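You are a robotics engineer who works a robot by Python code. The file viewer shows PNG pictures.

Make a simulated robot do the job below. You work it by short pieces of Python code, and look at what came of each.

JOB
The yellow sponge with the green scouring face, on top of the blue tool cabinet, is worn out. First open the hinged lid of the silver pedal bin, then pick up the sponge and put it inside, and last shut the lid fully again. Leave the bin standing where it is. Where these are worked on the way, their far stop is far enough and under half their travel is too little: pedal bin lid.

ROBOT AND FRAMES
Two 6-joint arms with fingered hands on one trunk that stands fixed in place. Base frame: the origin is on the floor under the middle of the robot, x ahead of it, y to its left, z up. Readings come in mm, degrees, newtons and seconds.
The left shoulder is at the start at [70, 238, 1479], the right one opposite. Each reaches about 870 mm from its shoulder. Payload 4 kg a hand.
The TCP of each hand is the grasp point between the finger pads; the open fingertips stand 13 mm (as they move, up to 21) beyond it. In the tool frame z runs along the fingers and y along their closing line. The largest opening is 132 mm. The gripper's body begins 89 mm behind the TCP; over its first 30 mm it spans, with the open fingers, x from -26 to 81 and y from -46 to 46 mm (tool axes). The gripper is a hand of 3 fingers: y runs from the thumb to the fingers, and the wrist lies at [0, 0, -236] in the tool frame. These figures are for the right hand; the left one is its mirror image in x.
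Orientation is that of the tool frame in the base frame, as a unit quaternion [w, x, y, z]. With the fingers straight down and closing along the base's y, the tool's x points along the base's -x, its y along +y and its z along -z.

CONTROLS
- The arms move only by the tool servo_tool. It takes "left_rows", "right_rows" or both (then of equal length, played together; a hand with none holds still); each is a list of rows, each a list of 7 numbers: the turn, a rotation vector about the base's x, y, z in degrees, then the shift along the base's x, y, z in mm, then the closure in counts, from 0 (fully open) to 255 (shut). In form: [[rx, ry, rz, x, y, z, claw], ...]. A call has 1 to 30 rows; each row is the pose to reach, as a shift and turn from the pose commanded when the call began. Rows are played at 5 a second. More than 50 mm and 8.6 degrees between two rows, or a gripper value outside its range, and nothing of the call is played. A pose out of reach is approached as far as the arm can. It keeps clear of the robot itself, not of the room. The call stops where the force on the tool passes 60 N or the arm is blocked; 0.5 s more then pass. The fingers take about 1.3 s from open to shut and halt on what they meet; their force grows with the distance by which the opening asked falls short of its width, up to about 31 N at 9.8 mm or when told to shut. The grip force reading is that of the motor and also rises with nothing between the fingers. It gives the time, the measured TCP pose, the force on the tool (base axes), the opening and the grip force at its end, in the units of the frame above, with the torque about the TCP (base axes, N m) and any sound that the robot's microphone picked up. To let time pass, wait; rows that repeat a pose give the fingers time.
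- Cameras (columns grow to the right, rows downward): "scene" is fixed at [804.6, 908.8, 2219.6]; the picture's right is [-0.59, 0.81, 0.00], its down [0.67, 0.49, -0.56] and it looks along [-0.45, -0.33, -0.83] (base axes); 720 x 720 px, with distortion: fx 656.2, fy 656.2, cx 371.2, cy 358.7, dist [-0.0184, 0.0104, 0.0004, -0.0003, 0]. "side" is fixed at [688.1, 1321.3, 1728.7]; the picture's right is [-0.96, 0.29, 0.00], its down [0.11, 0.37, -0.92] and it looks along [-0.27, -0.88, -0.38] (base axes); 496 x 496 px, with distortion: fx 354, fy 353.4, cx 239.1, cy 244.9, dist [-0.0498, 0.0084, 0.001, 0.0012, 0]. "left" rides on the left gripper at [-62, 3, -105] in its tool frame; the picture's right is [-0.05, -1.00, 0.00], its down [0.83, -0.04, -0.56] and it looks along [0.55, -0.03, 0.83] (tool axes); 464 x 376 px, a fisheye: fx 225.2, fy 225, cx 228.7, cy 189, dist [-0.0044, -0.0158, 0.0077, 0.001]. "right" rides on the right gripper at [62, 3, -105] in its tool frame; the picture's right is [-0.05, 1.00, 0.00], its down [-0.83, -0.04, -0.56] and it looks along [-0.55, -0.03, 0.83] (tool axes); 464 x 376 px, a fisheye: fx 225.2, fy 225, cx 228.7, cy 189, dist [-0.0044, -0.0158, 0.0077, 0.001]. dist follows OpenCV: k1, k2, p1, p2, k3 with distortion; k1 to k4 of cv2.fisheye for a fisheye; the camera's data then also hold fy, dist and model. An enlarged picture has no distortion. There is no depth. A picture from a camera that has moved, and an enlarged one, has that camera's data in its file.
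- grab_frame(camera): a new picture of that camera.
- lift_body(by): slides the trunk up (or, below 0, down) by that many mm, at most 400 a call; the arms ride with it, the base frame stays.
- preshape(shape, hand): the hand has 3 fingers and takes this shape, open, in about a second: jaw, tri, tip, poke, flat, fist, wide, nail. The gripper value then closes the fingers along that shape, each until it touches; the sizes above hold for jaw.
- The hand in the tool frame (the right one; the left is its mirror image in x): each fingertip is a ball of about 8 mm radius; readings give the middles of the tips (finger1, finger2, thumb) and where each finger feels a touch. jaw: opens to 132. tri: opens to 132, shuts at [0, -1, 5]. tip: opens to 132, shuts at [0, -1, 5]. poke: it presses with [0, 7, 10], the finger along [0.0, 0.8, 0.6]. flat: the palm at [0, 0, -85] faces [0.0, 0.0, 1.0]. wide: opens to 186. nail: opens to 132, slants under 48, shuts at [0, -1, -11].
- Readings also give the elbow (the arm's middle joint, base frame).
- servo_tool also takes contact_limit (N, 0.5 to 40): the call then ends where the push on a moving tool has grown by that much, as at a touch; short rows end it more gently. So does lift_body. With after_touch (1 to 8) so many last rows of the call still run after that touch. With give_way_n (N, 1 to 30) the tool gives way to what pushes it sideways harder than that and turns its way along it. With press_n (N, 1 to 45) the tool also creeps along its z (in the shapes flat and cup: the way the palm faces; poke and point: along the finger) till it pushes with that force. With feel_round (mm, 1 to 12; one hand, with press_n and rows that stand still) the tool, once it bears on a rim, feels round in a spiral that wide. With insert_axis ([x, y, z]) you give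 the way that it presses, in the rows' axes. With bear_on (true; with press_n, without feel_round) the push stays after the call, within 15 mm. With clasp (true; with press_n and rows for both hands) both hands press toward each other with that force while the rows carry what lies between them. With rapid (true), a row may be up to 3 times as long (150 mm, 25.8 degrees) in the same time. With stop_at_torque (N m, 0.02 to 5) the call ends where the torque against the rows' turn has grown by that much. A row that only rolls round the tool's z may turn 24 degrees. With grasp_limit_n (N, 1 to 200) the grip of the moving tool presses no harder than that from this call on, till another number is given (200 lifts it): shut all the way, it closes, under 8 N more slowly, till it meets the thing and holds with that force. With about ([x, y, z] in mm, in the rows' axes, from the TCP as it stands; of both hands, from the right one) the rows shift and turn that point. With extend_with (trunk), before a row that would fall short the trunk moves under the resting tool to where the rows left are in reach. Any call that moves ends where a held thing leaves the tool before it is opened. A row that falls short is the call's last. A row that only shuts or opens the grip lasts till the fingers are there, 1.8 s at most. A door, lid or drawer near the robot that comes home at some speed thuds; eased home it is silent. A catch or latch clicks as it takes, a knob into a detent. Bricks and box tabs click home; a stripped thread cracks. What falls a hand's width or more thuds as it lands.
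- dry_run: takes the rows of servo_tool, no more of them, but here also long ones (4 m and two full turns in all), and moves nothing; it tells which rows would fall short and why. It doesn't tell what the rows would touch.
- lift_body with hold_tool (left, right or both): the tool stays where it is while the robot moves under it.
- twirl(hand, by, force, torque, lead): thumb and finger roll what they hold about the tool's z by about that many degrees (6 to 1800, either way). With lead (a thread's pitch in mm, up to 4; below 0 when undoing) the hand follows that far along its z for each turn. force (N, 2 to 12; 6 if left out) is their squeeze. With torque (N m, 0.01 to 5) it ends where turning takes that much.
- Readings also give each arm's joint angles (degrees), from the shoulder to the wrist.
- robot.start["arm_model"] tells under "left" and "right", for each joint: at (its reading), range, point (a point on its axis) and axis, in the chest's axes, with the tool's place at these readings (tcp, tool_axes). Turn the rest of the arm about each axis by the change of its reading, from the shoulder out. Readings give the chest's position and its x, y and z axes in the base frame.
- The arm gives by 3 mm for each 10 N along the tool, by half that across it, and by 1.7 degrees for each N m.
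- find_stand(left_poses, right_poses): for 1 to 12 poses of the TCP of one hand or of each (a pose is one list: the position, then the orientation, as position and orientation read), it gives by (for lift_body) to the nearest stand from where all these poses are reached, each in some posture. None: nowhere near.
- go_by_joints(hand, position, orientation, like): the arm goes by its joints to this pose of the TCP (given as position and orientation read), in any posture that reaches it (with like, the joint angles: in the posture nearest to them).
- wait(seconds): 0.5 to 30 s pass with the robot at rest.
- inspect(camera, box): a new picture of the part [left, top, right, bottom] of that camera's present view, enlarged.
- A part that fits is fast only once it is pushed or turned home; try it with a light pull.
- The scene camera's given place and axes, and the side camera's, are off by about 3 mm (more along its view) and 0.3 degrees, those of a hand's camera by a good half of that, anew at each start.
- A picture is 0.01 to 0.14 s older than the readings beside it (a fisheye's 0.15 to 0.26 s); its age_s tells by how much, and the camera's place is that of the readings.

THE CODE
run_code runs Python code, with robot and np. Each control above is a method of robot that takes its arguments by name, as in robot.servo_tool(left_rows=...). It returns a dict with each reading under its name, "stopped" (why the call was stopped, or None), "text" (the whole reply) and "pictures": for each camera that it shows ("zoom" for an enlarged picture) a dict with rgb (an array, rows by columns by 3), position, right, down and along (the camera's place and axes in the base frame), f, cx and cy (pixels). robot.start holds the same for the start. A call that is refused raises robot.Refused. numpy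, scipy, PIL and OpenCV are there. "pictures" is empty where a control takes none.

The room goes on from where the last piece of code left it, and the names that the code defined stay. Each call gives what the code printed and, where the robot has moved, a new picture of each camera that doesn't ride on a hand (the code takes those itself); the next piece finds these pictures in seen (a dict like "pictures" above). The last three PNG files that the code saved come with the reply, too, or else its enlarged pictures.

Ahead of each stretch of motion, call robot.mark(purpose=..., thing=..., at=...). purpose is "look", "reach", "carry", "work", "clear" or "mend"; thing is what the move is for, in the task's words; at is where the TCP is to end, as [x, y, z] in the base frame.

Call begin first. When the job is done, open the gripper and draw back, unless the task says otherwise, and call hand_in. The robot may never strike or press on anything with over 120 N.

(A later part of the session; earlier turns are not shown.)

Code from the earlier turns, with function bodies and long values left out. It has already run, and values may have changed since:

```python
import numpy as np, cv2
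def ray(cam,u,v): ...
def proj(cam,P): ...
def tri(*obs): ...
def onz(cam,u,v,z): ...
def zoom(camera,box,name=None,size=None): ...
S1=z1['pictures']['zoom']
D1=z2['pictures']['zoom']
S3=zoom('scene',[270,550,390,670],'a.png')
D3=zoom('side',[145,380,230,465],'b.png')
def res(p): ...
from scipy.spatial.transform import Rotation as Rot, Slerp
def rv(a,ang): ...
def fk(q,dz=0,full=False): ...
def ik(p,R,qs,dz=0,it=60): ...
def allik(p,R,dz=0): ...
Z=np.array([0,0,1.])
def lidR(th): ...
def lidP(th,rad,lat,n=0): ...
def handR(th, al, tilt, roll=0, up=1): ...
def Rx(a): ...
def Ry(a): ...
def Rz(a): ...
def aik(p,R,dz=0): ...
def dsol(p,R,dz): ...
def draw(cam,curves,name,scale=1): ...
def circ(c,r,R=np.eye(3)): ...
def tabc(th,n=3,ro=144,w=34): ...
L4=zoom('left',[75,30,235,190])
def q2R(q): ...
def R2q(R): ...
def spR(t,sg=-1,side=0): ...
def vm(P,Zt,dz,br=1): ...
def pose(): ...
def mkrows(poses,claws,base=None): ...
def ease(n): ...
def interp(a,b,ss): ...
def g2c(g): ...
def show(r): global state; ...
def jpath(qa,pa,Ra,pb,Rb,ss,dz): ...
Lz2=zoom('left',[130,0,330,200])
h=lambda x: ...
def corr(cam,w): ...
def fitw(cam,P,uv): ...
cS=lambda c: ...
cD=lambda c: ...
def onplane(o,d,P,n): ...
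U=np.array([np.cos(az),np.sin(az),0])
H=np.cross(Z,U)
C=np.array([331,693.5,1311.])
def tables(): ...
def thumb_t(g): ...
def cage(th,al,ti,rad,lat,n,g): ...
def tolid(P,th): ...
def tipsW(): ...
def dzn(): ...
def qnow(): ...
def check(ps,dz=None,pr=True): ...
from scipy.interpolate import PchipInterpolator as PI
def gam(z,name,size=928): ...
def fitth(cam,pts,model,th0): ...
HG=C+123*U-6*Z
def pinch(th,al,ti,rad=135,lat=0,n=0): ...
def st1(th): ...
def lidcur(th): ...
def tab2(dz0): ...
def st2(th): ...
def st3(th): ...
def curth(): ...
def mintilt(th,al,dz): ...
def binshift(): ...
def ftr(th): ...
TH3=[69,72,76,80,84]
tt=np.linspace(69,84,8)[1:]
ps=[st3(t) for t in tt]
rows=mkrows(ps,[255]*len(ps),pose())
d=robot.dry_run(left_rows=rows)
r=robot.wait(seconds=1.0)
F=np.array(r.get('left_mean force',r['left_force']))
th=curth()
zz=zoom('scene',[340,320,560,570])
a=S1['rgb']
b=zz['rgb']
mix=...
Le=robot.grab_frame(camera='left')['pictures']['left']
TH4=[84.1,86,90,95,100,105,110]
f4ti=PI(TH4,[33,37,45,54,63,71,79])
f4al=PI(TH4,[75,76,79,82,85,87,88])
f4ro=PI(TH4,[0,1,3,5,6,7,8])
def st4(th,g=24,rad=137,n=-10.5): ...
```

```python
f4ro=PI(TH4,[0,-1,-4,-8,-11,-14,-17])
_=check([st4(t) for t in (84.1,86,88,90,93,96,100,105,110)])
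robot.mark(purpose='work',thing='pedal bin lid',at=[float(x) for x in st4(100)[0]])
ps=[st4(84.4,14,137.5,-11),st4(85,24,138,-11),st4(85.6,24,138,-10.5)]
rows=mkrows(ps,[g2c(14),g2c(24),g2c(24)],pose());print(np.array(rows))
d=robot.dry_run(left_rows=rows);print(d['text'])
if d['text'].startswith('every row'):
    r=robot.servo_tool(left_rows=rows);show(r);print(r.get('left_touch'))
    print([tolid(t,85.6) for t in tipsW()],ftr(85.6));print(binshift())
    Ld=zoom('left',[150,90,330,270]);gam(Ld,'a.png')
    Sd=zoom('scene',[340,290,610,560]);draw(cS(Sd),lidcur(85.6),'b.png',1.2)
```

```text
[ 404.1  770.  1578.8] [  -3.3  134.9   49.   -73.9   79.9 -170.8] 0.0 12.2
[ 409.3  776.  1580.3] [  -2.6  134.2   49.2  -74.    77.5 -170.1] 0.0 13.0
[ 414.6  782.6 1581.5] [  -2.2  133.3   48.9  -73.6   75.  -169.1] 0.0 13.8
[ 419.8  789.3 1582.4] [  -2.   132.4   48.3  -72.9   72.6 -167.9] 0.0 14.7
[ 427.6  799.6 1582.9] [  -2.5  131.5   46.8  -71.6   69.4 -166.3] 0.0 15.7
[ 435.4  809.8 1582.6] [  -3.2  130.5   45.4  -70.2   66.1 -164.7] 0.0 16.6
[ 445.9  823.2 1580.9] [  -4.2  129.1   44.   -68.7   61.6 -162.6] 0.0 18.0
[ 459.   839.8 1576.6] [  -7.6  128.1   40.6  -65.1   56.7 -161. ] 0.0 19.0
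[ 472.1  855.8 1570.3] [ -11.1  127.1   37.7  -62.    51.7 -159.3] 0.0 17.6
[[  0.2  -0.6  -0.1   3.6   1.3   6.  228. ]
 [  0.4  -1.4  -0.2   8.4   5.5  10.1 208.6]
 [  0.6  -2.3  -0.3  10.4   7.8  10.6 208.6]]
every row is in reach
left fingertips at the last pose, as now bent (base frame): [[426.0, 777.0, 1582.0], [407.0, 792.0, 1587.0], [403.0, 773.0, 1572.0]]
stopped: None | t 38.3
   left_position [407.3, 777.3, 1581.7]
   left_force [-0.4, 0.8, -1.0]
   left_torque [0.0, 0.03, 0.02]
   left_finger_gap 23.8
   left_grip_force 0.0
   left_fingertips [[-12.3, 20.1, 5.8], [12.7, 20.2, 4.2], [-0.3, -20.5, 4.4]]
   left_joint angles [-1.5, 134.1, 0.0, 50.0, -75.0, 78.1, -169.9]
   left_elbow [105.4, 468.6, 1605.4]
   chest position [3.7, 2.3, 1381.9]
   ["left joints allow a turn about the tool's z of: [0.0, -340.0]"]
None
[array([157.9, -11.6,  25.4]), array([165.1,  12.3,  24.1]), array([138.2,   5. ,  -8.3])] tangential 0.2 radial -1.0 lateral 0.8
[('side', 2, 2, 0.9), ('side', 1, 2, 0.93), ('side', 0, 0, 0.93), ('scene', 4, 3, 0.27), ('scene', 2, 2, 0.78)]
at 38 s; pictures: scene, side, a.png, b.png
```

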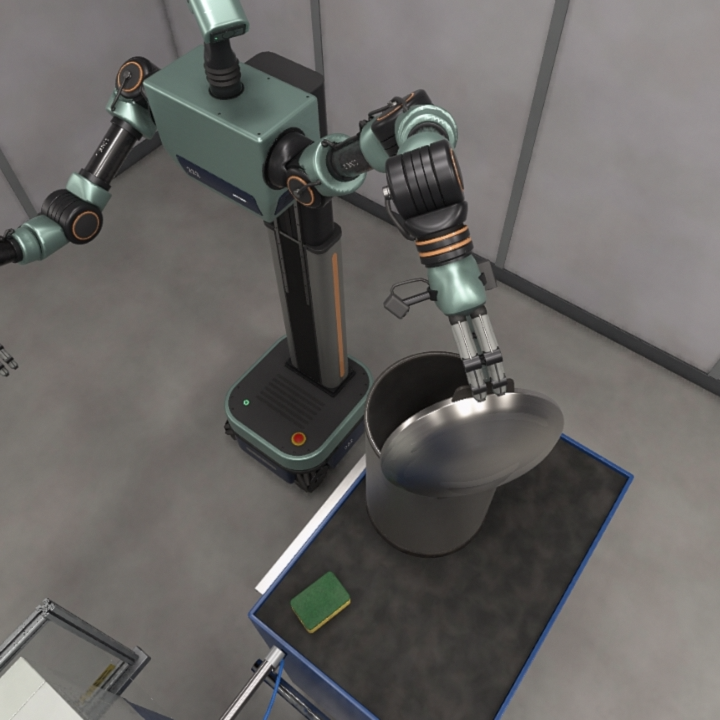

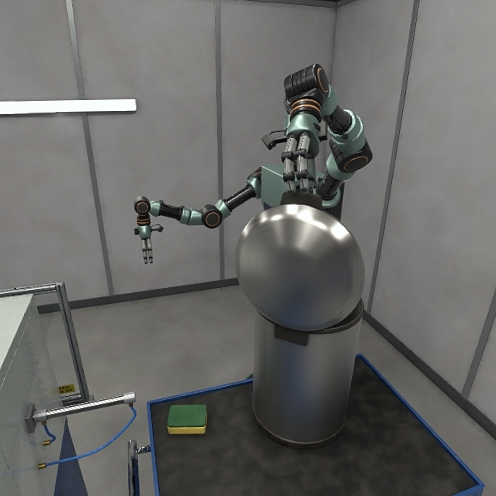

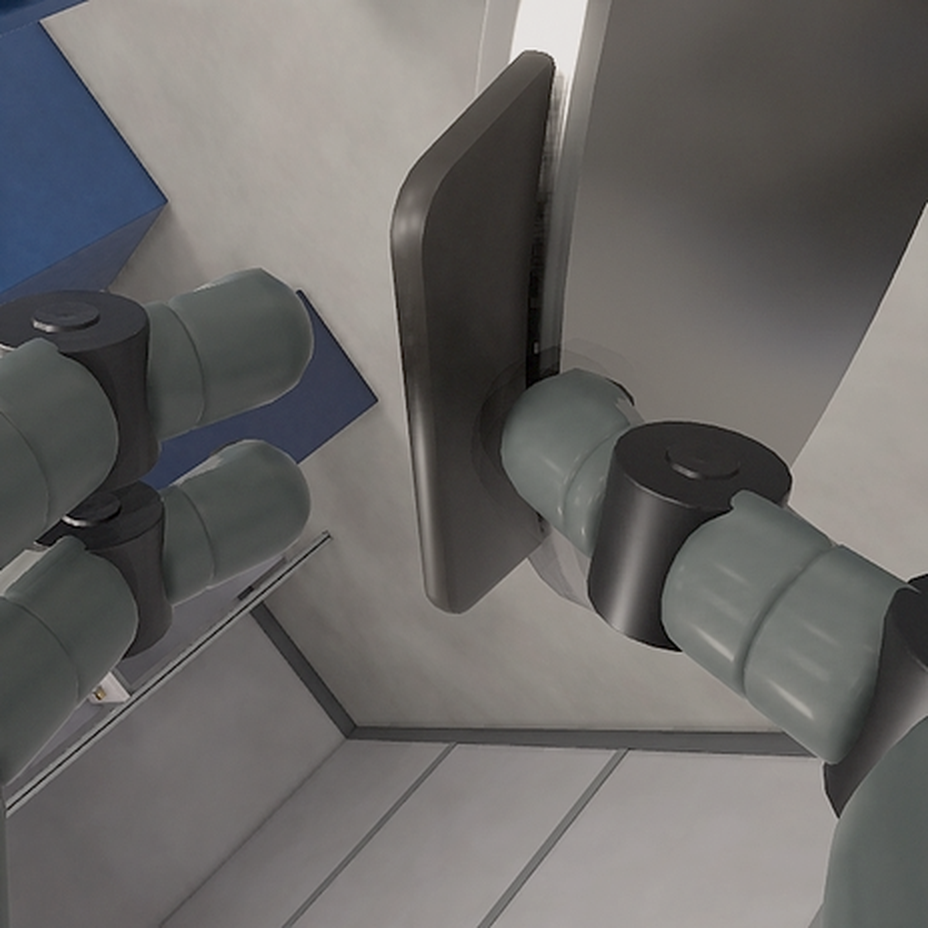

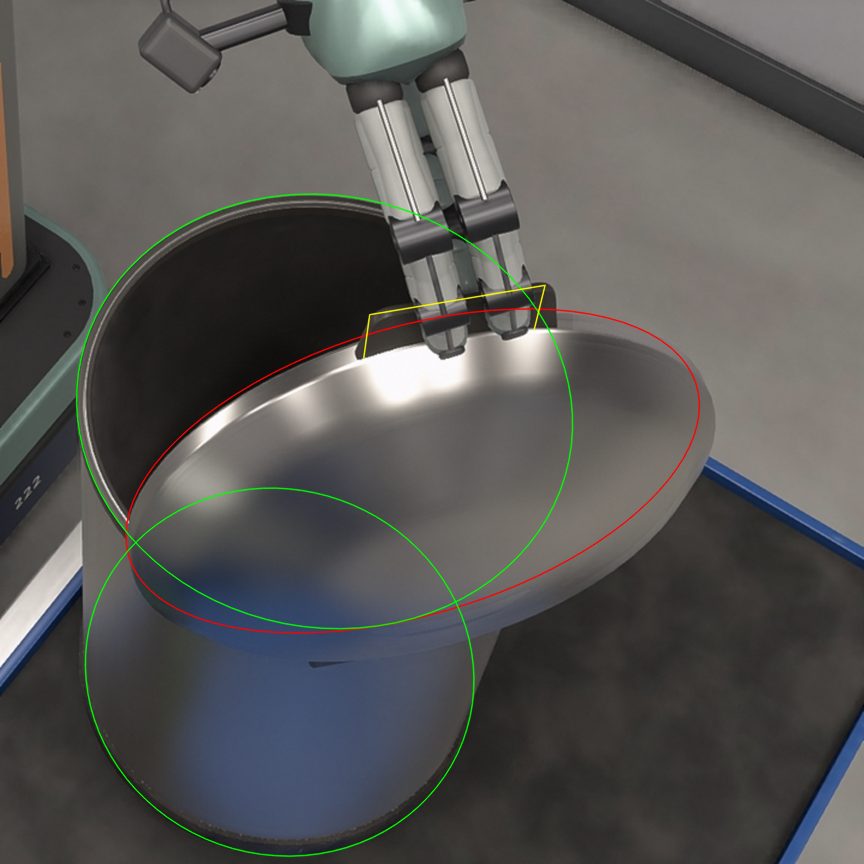

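```python
tt=np.linspace(86,108,12)[1:]
ps=[st4(t,24,138.5,-10.5) for t in tt]
rows=mkrows(ps,[g2c(24)]*len(ps),pose())
d=robot.dry_run(left_rows=rows);print(d['text'])
def thumbth():
    v=tipsW()[2]-HG
    return np.degrees(np.arctan2(v[2],-v@U)+np.arcsin(4.5/np.hypot(v[2],v@U)))
if d['text'].startswith('every row'):
    r=robot.servo_tool(left_rows=rows,contact_limit=2.2);show(r);print(r.get('left_touch'))
    th=thumbth();print(th,[tolid(t,th) for t in tipsW()],ftr(th));print(binshift())
    Ld=zoom('left',[150,90,330,270]);gam(Ld,'a.png')
    Sd=zoom('scene',[340,290,610,560]);draw(cS(Sd),lidcur(th),'b.png',1.2)
    Dd=zoom('side',[170,160,470,460]);draw(cD(Dd),lidcur(th),'c.png',1.6)
```

```text
every row is in reach
left fingertips at the last pose, as now bent (base frame): [[485.0, 856.0, 1590.0], [465.0, 870.0, 1585.0], [467.0, 840.0, 1554.0]]
stopped: stopped in row 5 (left hand): the force on the tool changed by as much as was asked; the commanded pose now lies on the row's line, as far along as the tool got | t 40.6
   left_position [433.2, 803.1, 1585.2]
   left_force [-0.1, 0.0, 1.5]
   left_torque [-0.01, 0.02, -0.01]
   left_finger_gap 24.6
   left_grip_force 0.1
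   left_fingertips [[-12.3, 20.1, 5.8], [12.7, 20.2, 4.2], [-0.3, -20.5, 4.4]]
   left_joint angles [-2.5, 131.4, 0.0, 46.0, -70.6, 68.5, -165.8]
   left_elbow [109.6, 480.2, 1593.4]
   chest position [3.8, 2.5, 1381.9]
   ["left joints allow a turn about the tool's z of: [0.0, -330.0]", "stopped in row 5 (left hand): the force on the tool changed by as much as was asked; the commanded pose now lies on the row's line, as far along as the tool got"]
[None, None, [-0.2, -22.0, 13.0]]
94.61376806327799 [array([170.6, -10.9,  15.9]), array([172.6,  13.9,  12.7]), array([139.4,   0.3, -10.5])] tangential -0.2 radial 1.5 lateral 0.1
[('side', 2, 2, 0.9), ('side', 1, 2, 0.93), ('side', 0, 0, 0.95), ('scene', 10, 8, 0.48), ('scene', 2, 2, 0.76)]
at 41 s; pictures: scene, side, a.png, b.png, c.png
```

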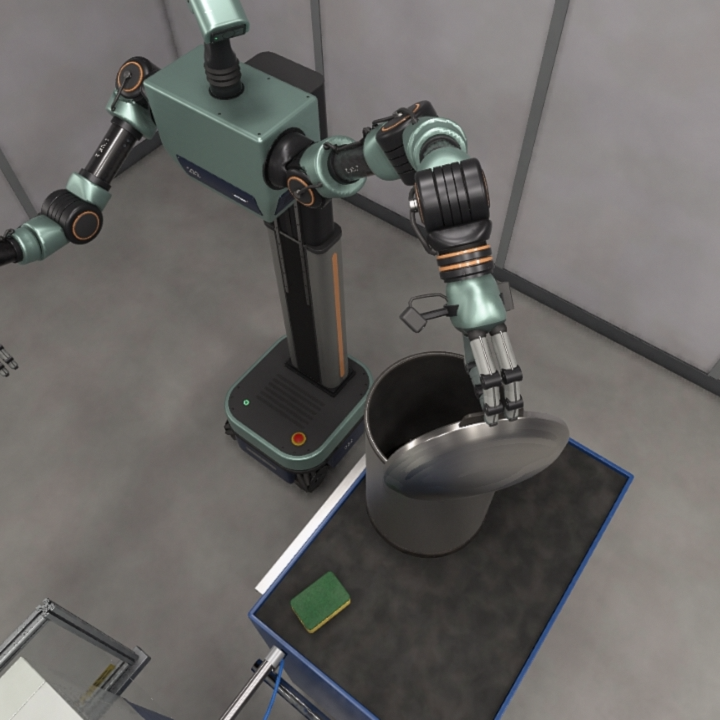

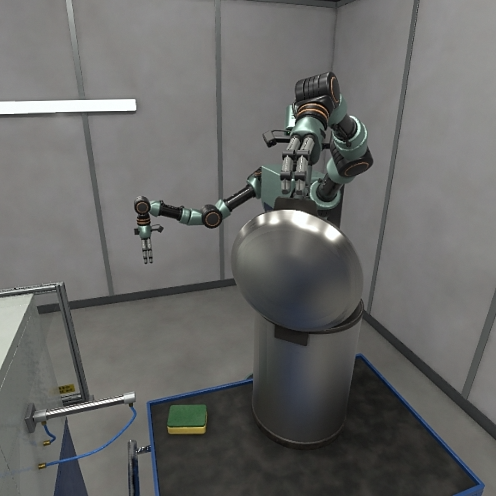

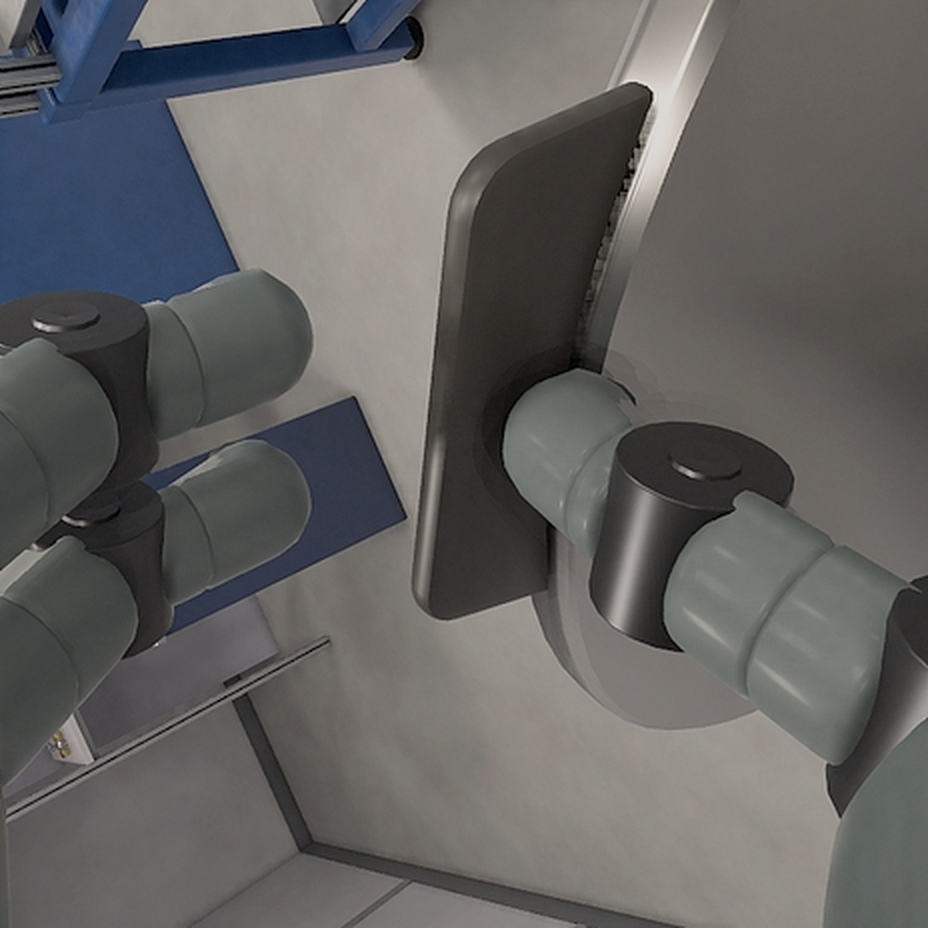

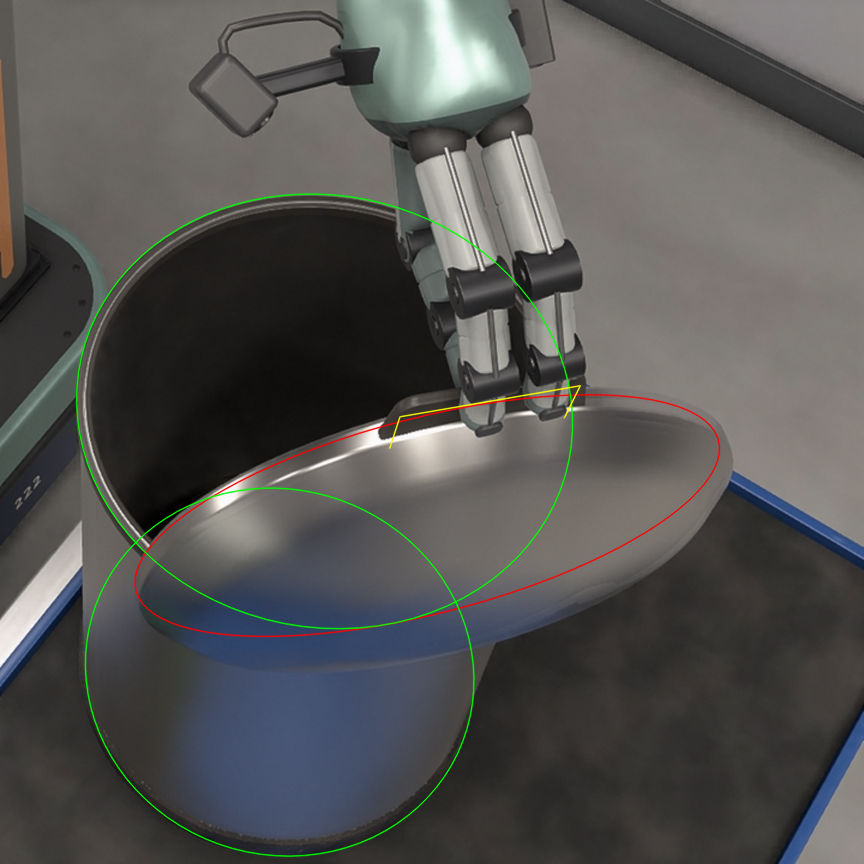

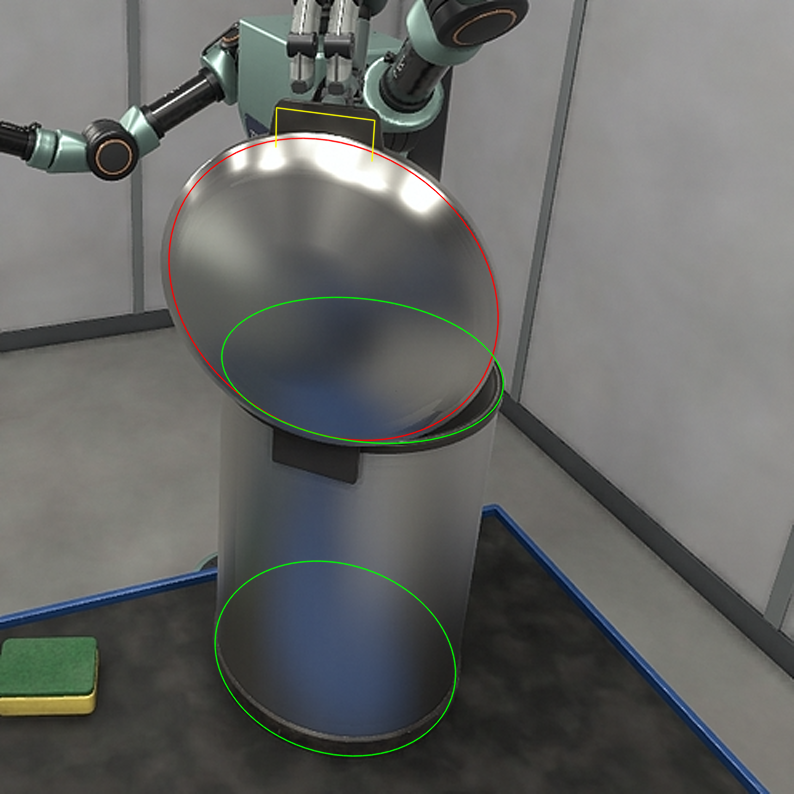

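```python
tt=np.linspace(94.6,104,6)[1:]
ps=[st4(t,24,140,-10.5) for t in tt]
ps=[(p-2.7*H,R) for p,R in ps]
rows=mkrows(ps,[g2c(24)]*len(ps),pose())
r=robot.servo_tool(left_rows=rows,contact_limit=2.8);show(r);print(r.get('left_touch'))
th=thumbth();print(th,[tolid(t,th) for t in tipsW()],ftr(th));print(binshift())
Ld=zoom('left',[150,90,330,270]);gam(Ld,'a.png')
Sd=zoom('scene',[340,290,610,560]);draw(cS(Sd),lidcur(th),'b.png',1.2)
Dd=zoom('side',[170,160,470,460]);draw(cD(Dd),lidcur(th),'c.png',1.6)
```

```text
stopped: stopped in row 1 (left hand): the force on the tool changed by as much as was asked; the commanded pose now lies on the row's line, as far along as the tool got | t 41.6
   left_position [432.8, 803.5, 1585.4]
   left_force [-0.7, -1.4, -0.2]
   left_torque [-0.03, 0.03, -0.04]
   left_finger_gap 24.6
   left_grip_force 0.1
   left_fingertips [[-12.3, 20.1, 5.8], [12.7, 20.2, 4.2], [-0.3, -20.5, 4.4]]
   left_joint angles [-2.0, 131.1, 0.0, 46.5, -71.1, 68.2, -165.4]
   left_elbow [106.5, 477.4, 1589.5]
   chest position [3.7, 2.1, 1381.9]
   ["left joints allow a turn about the tool's z of: [0.0, -330.0]", "stopped in row 1 (left hand): the force on the tool changed by as much as was asked; the commanded pose now lies on the row's line, as far along as the tool got"]
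[None, None, [-0.4, -20.2, 13.0]]
94.64744735792557 [array([171. , -10.3,  15.6]), array([172.9,  14.5,  12.4]), array([139.5,   0.8, -10.5])] tangential -1.5 radial -0.3 lateral -0.4
[('side', 2, 2, 0.9), ('side', 1, 2, 0.92), ('side', 0, 0, 0.95), ('scene', 10, 8, 0.48), ('scene', 2, 2, 0.75)]
at 42 s; pictures: scene, side, a.png, b.png, c.png
```

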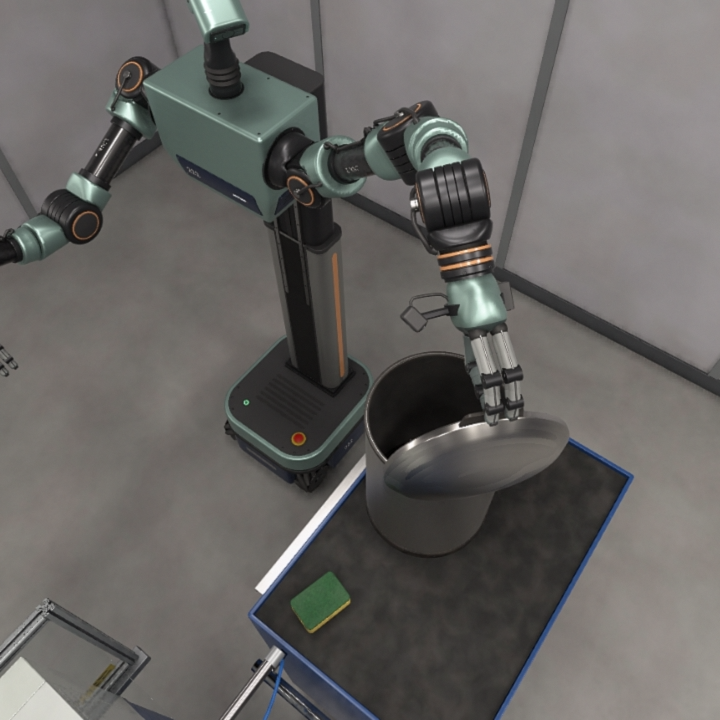

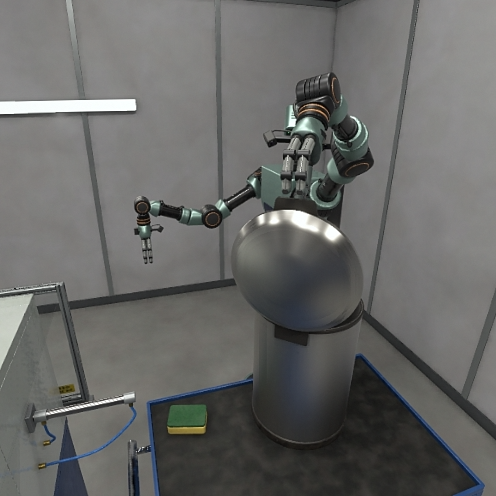

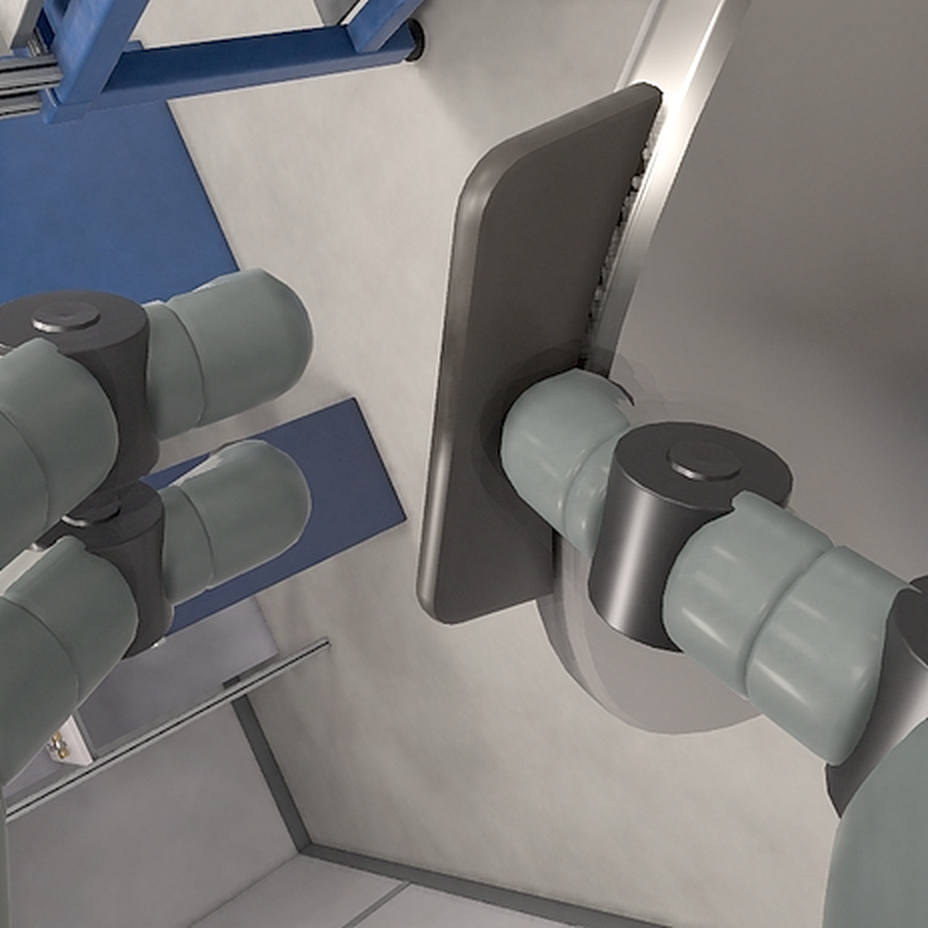

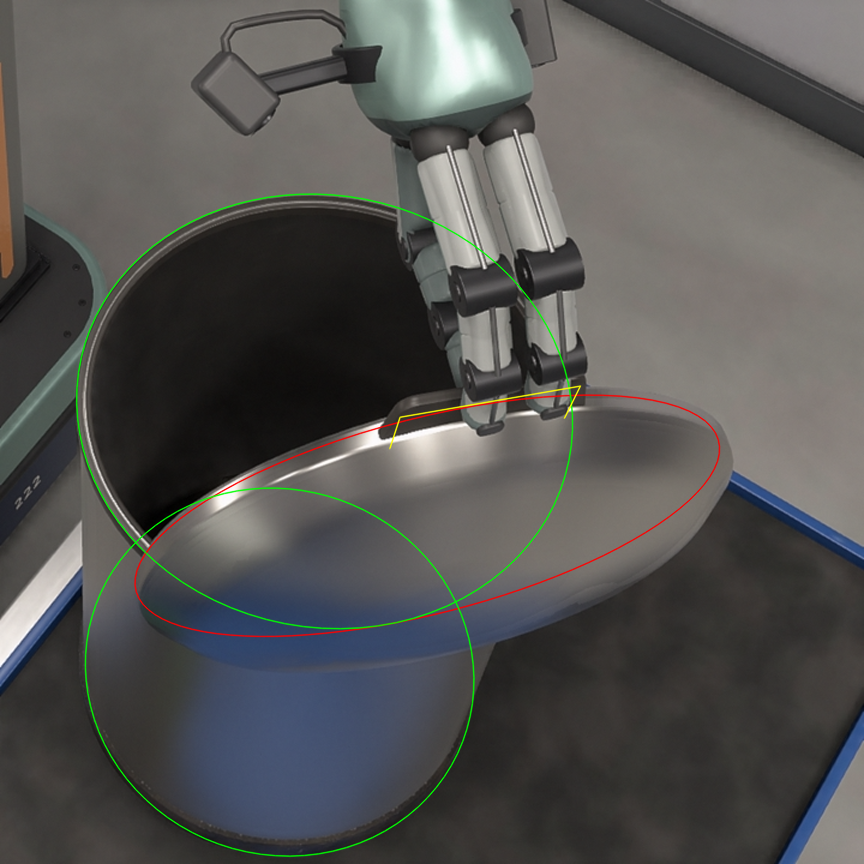

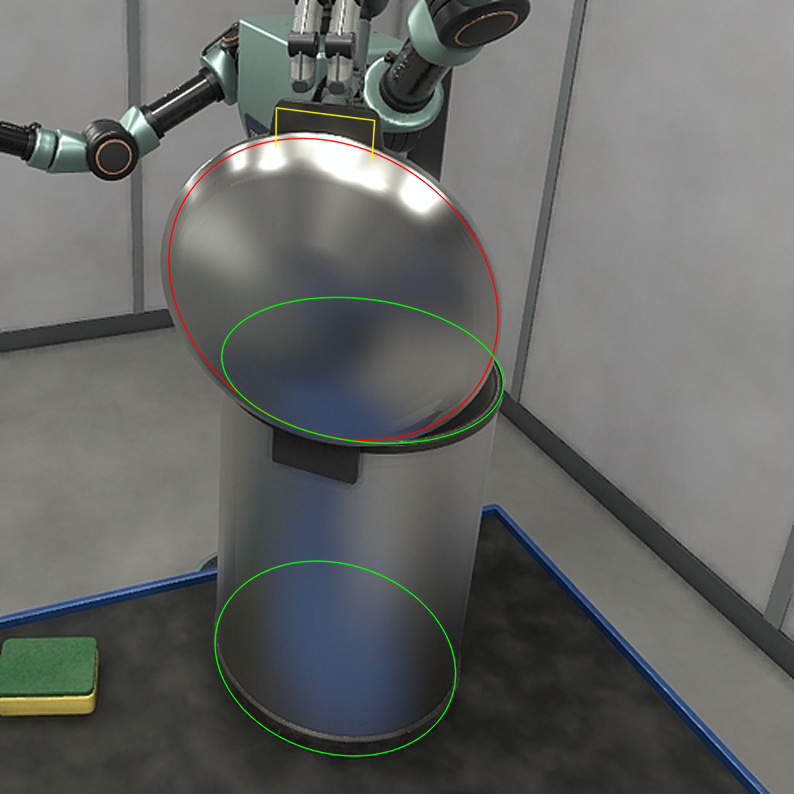

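```python
sp=[tri((cS(S3),117,311),(cD(D3),156,143)),tri((cS(S3),362,120),(cD(D3),358,140)),tri((cS(S3),485,285),(cD(D3),352,259)),tri((cS(S3),236,486),(cD(D3),133,263))]
print(sp,np.mean([s[0] for s in sp],0))
print(tri((cS(S3),248,497),(cD(D3),146,311)),tri((cS(S3),480,315),(cD(D3),351,304)))
C=C+1.5*U+1*H;HG=C+123*U-5*Z
THO=94.
def handsph(g):
    y=g/2+8.3;S=[]
    pip=43+(g-42)/90*15;dip=36.4+(g-42)/90*35
    for x,s in ((-12,1),(12,1),(0,-1)):
        ch=[np.array([x,s*33,-87.]),np.array([x,s*(pip+(7 if s<0 else 0)),-49.]),np.array([x,s*dip,-18.]),np.array([x,s*y,5.])]
        for a,b,r_ in zip(ch,ch[1:],(14,13,10)):
            for t in (0,.33,.66,1): S.append((*(a+(b-a)*t),r_ if not(r_==10 and t==1) else 9))
    for z in (-100,-125):
        for yy in (-18,18): S.append((0,yy,z,34))
    S+=[(-70,3,-113,25),(-55,3,-140,16),(30,0,-125,20),(0,0,-160,40),(0,0,-195,42),(0,0,-236,62)]
    return np.array(S)
def body(q,dz,g,sponge=False):
    p,R,pts,axs=fk(q,dz,True);S=handsph(g)
    if sponge: S=np.vstack([S,[(x,y,0,27) for x in (-15,15) for y in (-30,0,30)]])
    P=[S[:,:3]@R.T+p];r_=[S[:,3]]
    for a,b,rr in ((pts[1],pts[2],50),(pts[2],pts[3],60),(pts[3],pts[4],50)):
        P.append(a+(b-a)*np.linspace(0,1,8)[:,None]);r_.append(np.full(8,rr))
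    return np.vstack(P),np.concatenate(r_)
def sdf(P,th):
    d={}
    rr=np.hypot(P[:,0]-C[0],P[:,1]-C[1])
    d['bin']=np.hypot(np.maximum(np.abs(rr-119)-5,0),np.maximum(P[:,2]-1306,0))
    v=(P-HG)@lidR(th)+HG-C;r2=np.hypot(v[:,0],v[:,1]);n=v[:,2]
    top=4+34*np.clip(1-(r2/124)**2,0,1)
    d['lid']=np.hypot(np.maximum(r2-124,0),np.maximum(np.maximum(-6-n,(n-top)*0.9),0))
    d['tab']=np.sqrt(np.maximum(np.abs(-v@U-132)-14,0)**2+np.maximum(np.abs(v@H)-37,0)**2+np.maximum(np.abs(n)-2,0)**2)
    d['cab']=np.sqrt(np.maximum(530-P[:,1],0)**2+np.maximum(P[:,0]-715,0)**2+np.maximum(P[:,2]-960,0)**2)
    return d
def chk(ps,gs,dz=None,th=THO,sponge=False,q=None,pr=True):
    q=qnow() if q is None else q;dz=dzn() if dz is None else dz
    for i,((p,R),g) in enumerate(zip(ps,gs)):
        q,e=ik(p,R,q,dz,100);P,r_=body(q,dz,g,sponge);d=sdf(P,th[i] if np.ndim(th) else th)
        if pr: print(p,q,round(e,1),{k:int((v-r_).min()) for k,v in d.items()})
    return q
SPc=np.array([619.,652.5,977])
def spG(t=25,side=2.5,yaw=-4): return rv(Z,np.radians(yaw))@spR(t,-1,side)
for dz in (-270,-290,-310):
    for q in allik(SPc,spG(),dz):
        if q[1]>90: print(dz,q)
    for q in allik(SPc+[0,0,60],spG(),dz):
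        if q[1]>90: print('  pre',dz,q)
```

```text
[(array([656.7, 604.8, 981.3]), [1.4, 1.4]), (array([566.1, 629.2, 980. ]), [0.5, 0.5]), (array([582.3, 690.1, 976.9]), [0.0, 0.0]), (array([674.1, 665.5, 978.5]), [1.3, 1.3])] [619.8 647.4 979.2]
(array([670.8, 664. , 945.9]), [1.2, 1.2]) (array([584.4, 689.2, 948.3]), [0.9, 0.9])
-270 [-62.3 143.7  50.  -40.1  46.7 -30.5]
-270 [-62.3 143.7  49.9 139.9 -46.7 149.4]
  pre -270 [-55.9 143.9  49.4 -41.2  53.  -32.5]
  pre -270 [-56.  143.9  49.3 138.9 -53.  147.5]
-290 [-60.  143.7  50.1 -40.7  48.7 -31. ]
-290 [-60.  143.7  50.1 139.3 -48.7 149. ]
  pre -290 [-54.3 144.2  48.5 -41.   55.3 -33.5]
  pre -290 [-54.3 144.2  48.4 139.  -55.3 146.5]
-310 [-57.8 143.7  49.9 -41.1  50.8 -31.6]
-310 [-57.9 143.7  49.9 138.9 -50.8 148.3]
  pre -310 [-53.  144.5  47.1 -40.6  57.7 -34.6]
  pre -310 [-53.  144.5  47.1 139.4 -57.7 145.4]
at 42 s; pictures: none, as the robot has not moved
```

```python
k=lambda x:(x+0.5)/1.6-0.5
c1=tri((L4,k(493),k(38)),(Lz2,h(714),h(143)));c2=tri((L4,k(578),k(70)),(Lz2,h(823),h(42)))
print(c1,c2)
print(tri((L4,k(493),k(38)),(Lz2,h(714),h(143)),(cS(S3),485,285)),tri((L4,k(578),k(70)),(Lz2,h(823),h(42)),(cS(S3),362,120)))
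for z in (980,985,990): print(z,[onz(cS(S3),u,v,z) for u,v in ((117,311),(362,120),(485,285),(236,486))])
from scipy.interpolate import CubicSpline
def spline(keys,n,ts=None):
    P=np.array([k_[0] for k_ in keys]);Rs=Rot.from_matrix([k_[1] for k_ in keys])
    if ts is None:
        d=np.linalg.norm(np.diff(P,axis=0),axis=1)/45+(Rs[1:]*Rs[:-1].inv()).magnitude()/np.radians(8)
        ts=np.r_[0,np.cumsum(d)];ts/=ts[-1]
    rvs=(Rs*Rs[len(keys)//2].inv()).as_rotvec()
    f=CubicSpline(ts,np.c_[P,rvs],bc_type='natural')
    return [(v[:3],(Rot.from_rotvec(v[3:])*Rs[len(keys)//2]).as_matrix()) for v in f(ease2(n))]
def ease2(n,ramp=3):
    w=np.minimum(1,np.minimum(np.arange(1,n+1),np.arange(n,0,-1))/(ramp+0.5));return np.cumsum(w)/w.sum()
def steps(rows):
    a=np.vstack([np.zeros(7),np.array(rows)]);Rr=Rot.from_rotvec(np.radians(a[:,:3]))
    return np.linalg.norm(np.diff(a[:,3:6],axis=0),axis=1).max(),np.degrees((Rr[1:]*Rr[:-1].inv()).magnitude()).max()
SPc=np.array([620.,652,972]);Rg=spG()
DZS=-290;drop=dzn()-DZS
pre=SPc-62*Rg[:,2]+[0,0,10]
p0,R0n=pose()
qa=qnow();qb,e=ik(pre+[0,0,drop],Rg,[-54,144,48,-41,55,-33],dzn());print(qb,e)
k1=(p0-45*U+12*Z-8*H,R0n)
q1_,e=ik(*k1,qa,dzn());print(q1_)
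keys=[(p0,R0n),k1]
for s in (0.25,0.5,0.75):
    q=q1_+(qb-q1_)*s;q[2]+=14*np.sin(np.pi*s);q[1]+=1.5*np.sin(np.pi*s)
    keys.append(fk(q,dzn()))
keys.append((pre+[0,0,drop],Rg))
ps=spline(keys,24);gs=24+(118-24)*np.clip((np.arange(1,25)-5)/16,0,1)
_=chk(ps,gs)
rows=mkrows(ps,[g2c(g) for g in gs],pose());print(steps(rows))
print(robot.dry_run(left_rows=rows)['text'])
```

```text
(array([585.4, 697.2, 987.8]), [1.5, 1.5]) (array([570.9, 633.8, 980.2]), [4.2, 4.2])
(array([584.2, 694.9, 991.3]), [1.1, 2.8, 2.3]) (array([567.7, 631.7, 986. ]), [4.5, 4.8, 1.4])
980 [array([655.2, 604.2, 980. ]), array([565.5, 629.2, 980. ]), array([582.9, 690.7, 980. ]), array([672.9, 665.6, 980. ])]
985 [array([655.8, 605.5, 985. ]), array([566.5, 630.3, 985. ]), array([583.7, 691.6, 985. ]), array([673.4, 666.5, 985. ])]
990 [array([656.4, 606.7, 990. ]), array([567.5, 631.4, 990. ]), array([584.6, 692.4, 990. ]), array([674. , 667.5, 990. ])]
[-48.3 144.1  58.8 -47.3  53.3 -26.3] 0.00046740647612576584
[   9.6  130.3   59.9  -79.4   73.  -157.7]
[ 423.6  790.5 1590. ] [   1.8  130.8   51.2  -74.1   69.4 -162.7] 0.0 {'bin': 256, 'lid': 15, 'tab': 12, 'cab': 463}
[ 408.3  766.1 1597.2] [   9.3  130.3   59.7  -79.3   72.9 -157.8] 0.0 {'bin': 264, 'lid': 42, 'tab': 32, 'cab': 463}
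[ 400.5  737.5 1597.9] [  14.5  130.3   67.3  -82.1   76.2 -151.9] 0.0 {'bin': 267, 'lid': 64, 'tab': 50, 'cab': 463}
[ 411.9  715.4 1584.8] [  14.4  130.8   71.7  -81.9   76.9 -144.9] 0.0 {'bin': 254, 'lid': 61, 'tab': 53, 'cab': 463}
[ 437.6  701.9 1561.1] [  10.1  131.6   72.9  -79.8   75.  -137.9] 0.0 {'bin': 228, 'lid': 45, 'tab': 46, 'cab': 463}
[ 469.7  693.4 1531.7] [   3.3  133.    71.9  -76.3   71.8 -131.3] 0.0 {'bin': 197, 'lid': 23, 'tab': 48, 'cab': 463}
[ 500.4  686.2 1501.1] [  -4.   134.6   69.8  -72.    68.5 -125.6] 0.0 {'bin': 170, 'lid': 7, 'tab': 63, 'cab': 463}
[ 522.6  677.1 1473.5] [  -9.7  136.    68.6  -68.4   66.2 -120. ] 0.0 {'bin': 151, 'lid': 8, 'tab': 81, 'cab': 463}
[ 536.4  666.3 1449.4] [ -13.4  137.1   68.7  -66.1   64.9 -114.1] 0.0 {'bin': 139, 'lid': 14, 'tab': 100, 'cab': 458}
[ 544.   654.6 1428. ] [ -15.7  137.7   69.8  -64.8   64.2 -107.8] 0.0 {'bin': 131, 'lid': 19, 'tab': 118, 'cab': 436}
[ 547.8  643.1 1408.5] [ -17.3  138.2   71.5  -64.2   63.8 -101.1] 0.0 {'bin': 126, 'lid': 24, 'tab': 136, 'cab': 417}
[ 550.1  633.  1390.1] [-18.8 138.6  73.  -63.6  63.3 -94.4] 0.0 {'bin': 116, 'lid': 30, 'tab': 153, 'cab': 399}
[ 553.1  625.1 1372. ] [-20.7 139.   73.8 -62.8  62.7 -87.7] 0.0 {'bin': 103, 'lid': 37, 'tab': 170, 'cab': 381}
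[ 557.6  619.7 1354.1] [-23.2 139.6  73.7 -61.5  61.9 -81.2] 0.0 {'bin': 91, 'lid': 44, 'tab': 181, 'cab': 363}
[ 563.1  616.4 1336.5] [-26.  140.2  72.9 -59.9  60.9 -74.8] 0.0 {'bin': 83, 'lid': 52, 'tab': 191, 'cab': 347}
[ 569.3  614.9 1319.7] [-29.1 140.8  71.6 -58.1  59.9 -68.6] 0.0 {'bin': 77, 'lid': 61, 'tab': 198, 'cab': 331}
[ 575.7  614.8 1303.7] [-32.2 141.4  69.9 -56.3  58.8 -62.4] 0.0 {'bin': 71, 'lid': 68, 'tab': 201, 'cab': 317}
[ 582.   615.7 1288.9] [-35.2 142.   68.1 -54.6  57.7 -56.2] 0.0 {'bin': 69, 'lid': 73, 'tab': 203, 'cab': 304}
[ 588.1  617.5 1275.2] [-38.1 142.4  66.3 -53.   56.7 -49.9] 0.0 {'bin': 70, 'lid': 80, 'tab': 206, 'cab': 293}
[ 594.   619.8 1262.5] [-40.8 142.9  64.5 -51.5  55.6 -43.5] 0.0 {'bin': 71, 'lid': 87, 'tab': 209, 'cab': 283}
[ 599.6  622.6 1250.5] [-43.5 143.3  62.6 -50.1  54.7 -37.1] 0.0 {'bin': 73, 'lid': 96, 'tab': 212, 'cab': 274}
[ 604.4  625.3 1240.5] [-45.9 143.7  60.8 -48.8  53.9 -31.7] 0.0 {'bin': 76, 'lid': 96, 'tab': 215, 'cab': 261}
[ 607.6  627.1 1234. ] [-47.5 144.   59.5 -47.8  53.5 -28.1] 0.0 {'bin': 79, 'lid': 95, 'tab': 218, 'cab': 253}
[ 609.2  628.  1230.7] [-48.3 144.1  58.8 -47.3  53.3 -26.3] 0.0 {'bin': 81, 'lid': 94, 'tab': 219, 'cab': 249}
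(np.float64(44.43693529285913), np.float64(7.107729415490775))
every row is in reach
left fingertips at the last pose, as now bent (base frame): [[595.0, 647.0, 1229.0], [588.0, 626.0, 1219.0], [630.0, 623.0, 1226.0]]
at 42 s; pictures: scene, side
```

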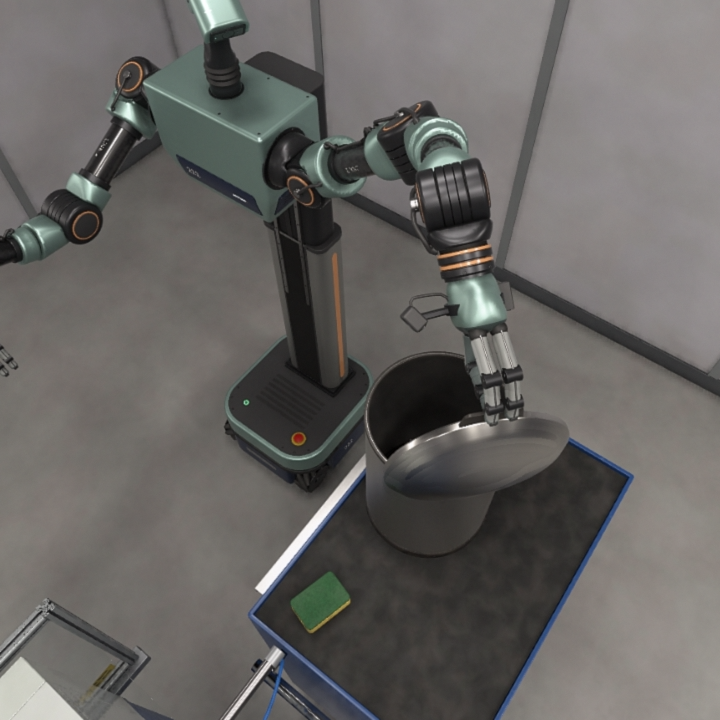

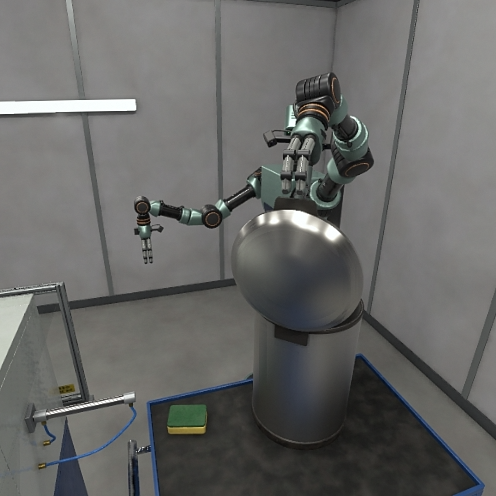

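```python
keys=[(p0,R0n),k1]
for s,off in ((0.25,32),(0.5,32),(0.75,12)):
    q=q1_+(qb-q1_)*s;q[2]+=14*np.sin(np.pi*s);q[1]+=1.5*np.sin(np.pi*s)
    p,R=fk(q,dzn());keys.append((p-off*U,R))
keys.append((pre+[0,0,drop],Rg))
ps=spline(keys,24);gs=24+(118-24)*np.clip((np.arange(1,25)-5)/16,0,1)
qe=chk(ps,gs)
for dd in (0.33,0.66,1): chk([(ps[-1][0]-[0,0,drop*dd],Rg)],[118],dzn()-drop*dd,q=qe)
rows=mkrows(ps,[g2c(g) for g in gs],pose());print(steps(rows))
d=robot.dry_run(left_rows=rows);print(d['text'])
```

```text
[ 423.6  790.5 1590.1] [   1.8  130.8   51.2  -74.1   69.4 -162.7] 0.0 {'bin': 256, 'lid': 15, 'tab': 12, 'cab': 463}
[ 408.1  765.8 1597.3] [   9.4  130.3   59.8  -79.4   72.9 -157.8] 0.0 {'bin': 264, 'lid': 42, 'tab': 32, 'cab': 463}
[ 398.6  735.2 1597.9] [  15.2  130.2   68.1  -82.5   76.6 -151.5] 0.0 {'bin': 268, 'lid': 66, 'tab': 53, 'cab': 463}
[ 406.1  708.7 1584.6] [  16.5  130.4   74.   -83.    78.1 -143.8] 0.0 {'bin': 255, 'lid': 68, 'tab': 62, 'cab': 463}
[ 426.7  689.6 1560.8] [  13.9  130.7   77.2  -81.9   77.3 -135.6] 0.0 {'bin': 228, 'lid': 59, 'tab': 61, 'cab': 463}
[ 453.6  675.3 1531.1] [   9.   131.5   78.5  -79.8   74.8 -127.6] 0.0 {'bin': 196, 'lid': 45, 'tab': 65, 'cab': 463}
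[ 479.5  663.1 1500.4] [   3.3  132.7   78.7  -77.    71.9 -120.2] 0.0 {'bin': 167, 'lid': 32, 'tab': 79, 'cab': 463}
[ 498.7  650.8 1472.7] [  -1.3  133.8   79.1  -74.6   69.6 -113.4] 0.0 {'bin': 145, 'lid': 27, 'tab': 98, 'cab': 463}
[ 511.   638.4 1448.4] [  -4.8  134.8   79.9  -72.7   68.1 -106.8] 0.0 {'bin': 130, 'lid': 29, 'tab': 115, 'cab': 457}
[ 518.5  626.7 1426.9] [  -7.4  135.5   81.   -71.4   67.  -100.3] 0.0 {'bin': 121, 'lid': 35, 'tab': 132, 'cab': 435}
[ 523.4  616.4 1407.3] [ -9.6 136.1  82.1 -70.3  66.2 -93.8] 0.0 {'bin': 117, 'lid': 42, 'tab': 149, 'cab': 416}
[ 527.7  608.3 1388.8] [-11.9 136.7  82.7 -69.2  65.4 -87.5] 0.0 {'bin': 104, 'lid': 49, 'tab': 165, 'cab': 397}
[ 533.3  603.1 1370.6] [-14.7 137.4  82.4 -67.8  64.4 -81.4] 0.0 {'bin': 91, 'lid': 54, 'tab': 181, 'cab': 379}
[ 540.5  600.7 1352.7] [-18.  138.2  81.3 -66.   63.  -75.5] 0.0 {'bin': 80, 'lid': 58, 'tab': 194, 'cab': 362}
[ 548.8  600.6 1335.3] [-21.7 139.1  79.4 -63.8  61.6 -69.8] 0.0 {'bin': 72, 'lid': 62, 'tab': 201, 'cab': 346}
[ 557.8  602.1 1318.6] [-25.6 139.9  77.  -61.5  60.2 -64.3] 0.0 {'bin': 68, 'lid': 66, 'tab': 208, 'cab': 330}
[ 566.7  604.9 1302.8] [-29.5 140.7  74.3 -59.1  58.9 -58.9] 0.0 {'bin': 65, 'lid': 71, 'tab': 208, 'cab': 316}
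[ 575.3  608.3 1288.2] [-33.1 141.4  71.6 -56.8  57.6 -53.4] 0.0 {'bin': 64, 'lid': 76, 'tab': 208, 'cab': 303}
[ 583.2  612.1 1274.7] [-36.5 142.1  69.  -54.7  56.5 -47.8] 0.0 {'bin': 66, 'lid': 82, 'tab': 209, 'cab': 292}
[ 590.6  616.1 1262.2] [-39.7 142.6  66.4 -52.8  55.4 -42. ] 0.0 {'bin': 69, 'lid': 89, 'tab': 211, 'cab': 282}
[ 597.6  620.4 1250.3] [-42.9 143.2  63.7 -50.9  54.5 -36.1] 0.0 {'bin': 71, 'lid': 96, 'tab': 213, 'cab': 273}
[ 603.4  624.2 1240.4] [-45.5 143.6  61.3 -49.2  53.9 -31.2] 0.0 {'bin': 76, 'lid': 96, 'tab': 216, 'cab': 261}
[ 607.2  626.7 1234. ] [-47.4 143.9  59.7 -48.   53.5 -27.9] 0.0 {'bin': 79, 'lid': 95, 'tab': 218, 'cab': 253}
[ 609.2  628.  1230.7] [-48.3 144.1  58.8 -47.3  53.3 -26.3] 0.0 {'bin': 81, 'lid': 94, 'tab': 219, 'cab': 249}
[ 609.2  628.  1167.2] [-48.3 144.1  58.8 -47.3  53.3 -26.3] 0.0 {'bin': 81, 'lid': 119, 'tab': 247, 'cab': 185}
[ 609.2  628.  1103.6] [-48.3 144.1  58.8 -47.3  53.3 -26.3] 0.0 {'bin': 73, 'lid': 133, 'tab': 280, 'cab': 122}
[ 609.2  628.  1038.1] [-48.3 144.1  58.8 -47.3  53.3 -26.3] 0.0 {'bin': 47, 'lid': 160, 'tab': 320, 'cab': 56}
(np.float64(42.488848931914156), np.float64(7.03155853791257))
every row is in reach
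left fingertips at the last pose, as now bent (base frame): [[595.0, 647.0, 1229.0], [588.0, 626.0, 1219.0], [630.0, 623.0, 1226.0]]
at 42 s; pictures: scene, side
```

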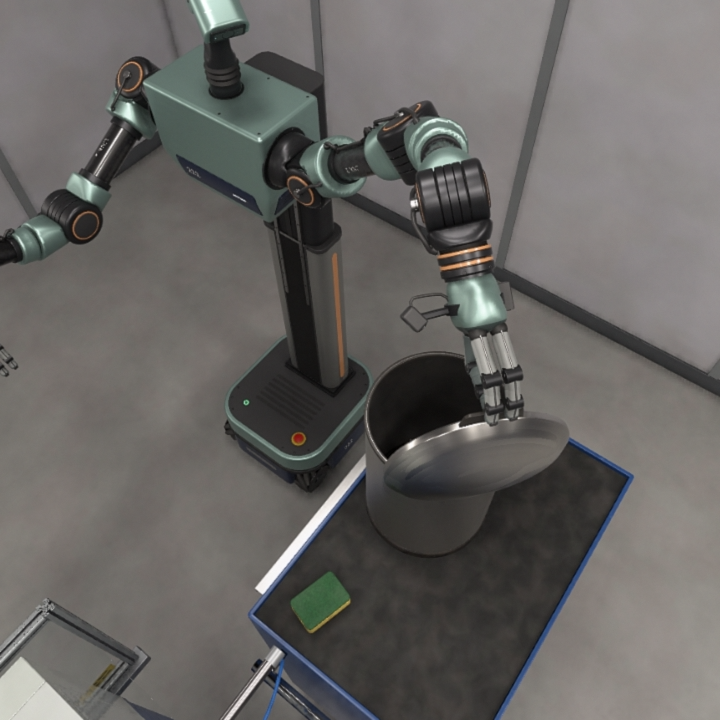

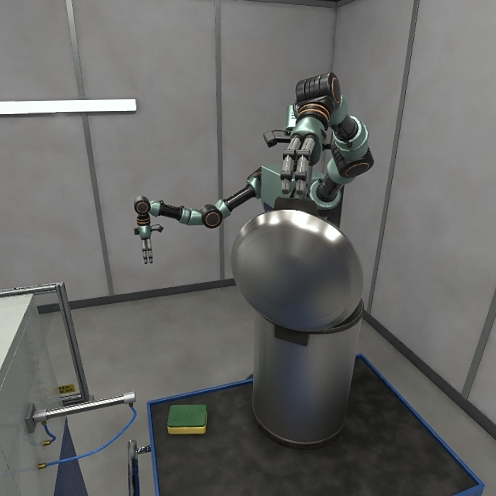

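```python
robot.mark(purpose='reach',thing='yellow sponge',at=[float(x) for x in SPc])
r=robot.servo_tool(left_rows=rows);show(r)
G1=robot.grab_frame(camera='left')['pictures']['left']
uv=proj(G1,SPc)[0];G1z=zoom('left',[int(uv[0]-60),int(uv[1]-60),int(uv[0]+60),int(uv[1]+60)]);gam(G1z,'a.png')
if r['stopped'] is None and np.linalg.norm(pose()[0]-ps[-1][0])<8:
    r=robot.lift_body(by=float(-drop));show(r)
    G2=robot.grab_frame(camera='left')['pictures']['left']
    uv=proj(G2,SPc)[0];G2z=zoom('left',[int(uv[0]-90),int(uv[1]-90),int(uv[0]+90),int(uv[1]+90)]);gam(G2z,'b.png')
    S5=zoom('scene',[230,480,410,660],'c.png')
```

```text
stopped: None | t 46.7
   left_position [607.7, 629.9, 1229.1]
   left_force [0.4, -0.4, 0.7]
   left_torque [-0.01, 0.03, -0.04]
   left_finger_gap 117.2
   left_grip_force 0.2
   left_fingertips [[-11.4, 66.5, 5.0], [12.3, 66.8, 5.4], [-0.6, -68.0, 4.0]]
   left_joint angles [-47.1, 143.5, 0.0, 60.1, -48.2, 53.4, -25.9]
   left_elbow [279.7, 428.6, 1537.7]
   chest position [4.2, 1.3, 1381.5]
   ["left joints allow a turn about the tool's z of: [140.0, -200.0]"]
stopped: None | t 49.6
   left_position [608.1, 627.6, 1037.9]
   left_force [0.6, 0.2, -0.4]
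   left_torque [0.0, 0.01, -0.03]
   left_finger_gap 117.2
   left_grip_force 0.0
   left_fingertips [[-11.4, 66.5, 5.0], [12.3, 66.8, 5.4], [-0.6, -68.0, 4.0]]
   left_joint angles [-47.1, 143.7, 0.0, 60.0, -48.1, 53.4, -26.1]
   left_elbow [280.5, 425.4, 1344.3]
   chest position [4.1, 0.6, 1189.4]
   []
at 50 s; pictures: scene, side, a.png, b.png, c.png
```

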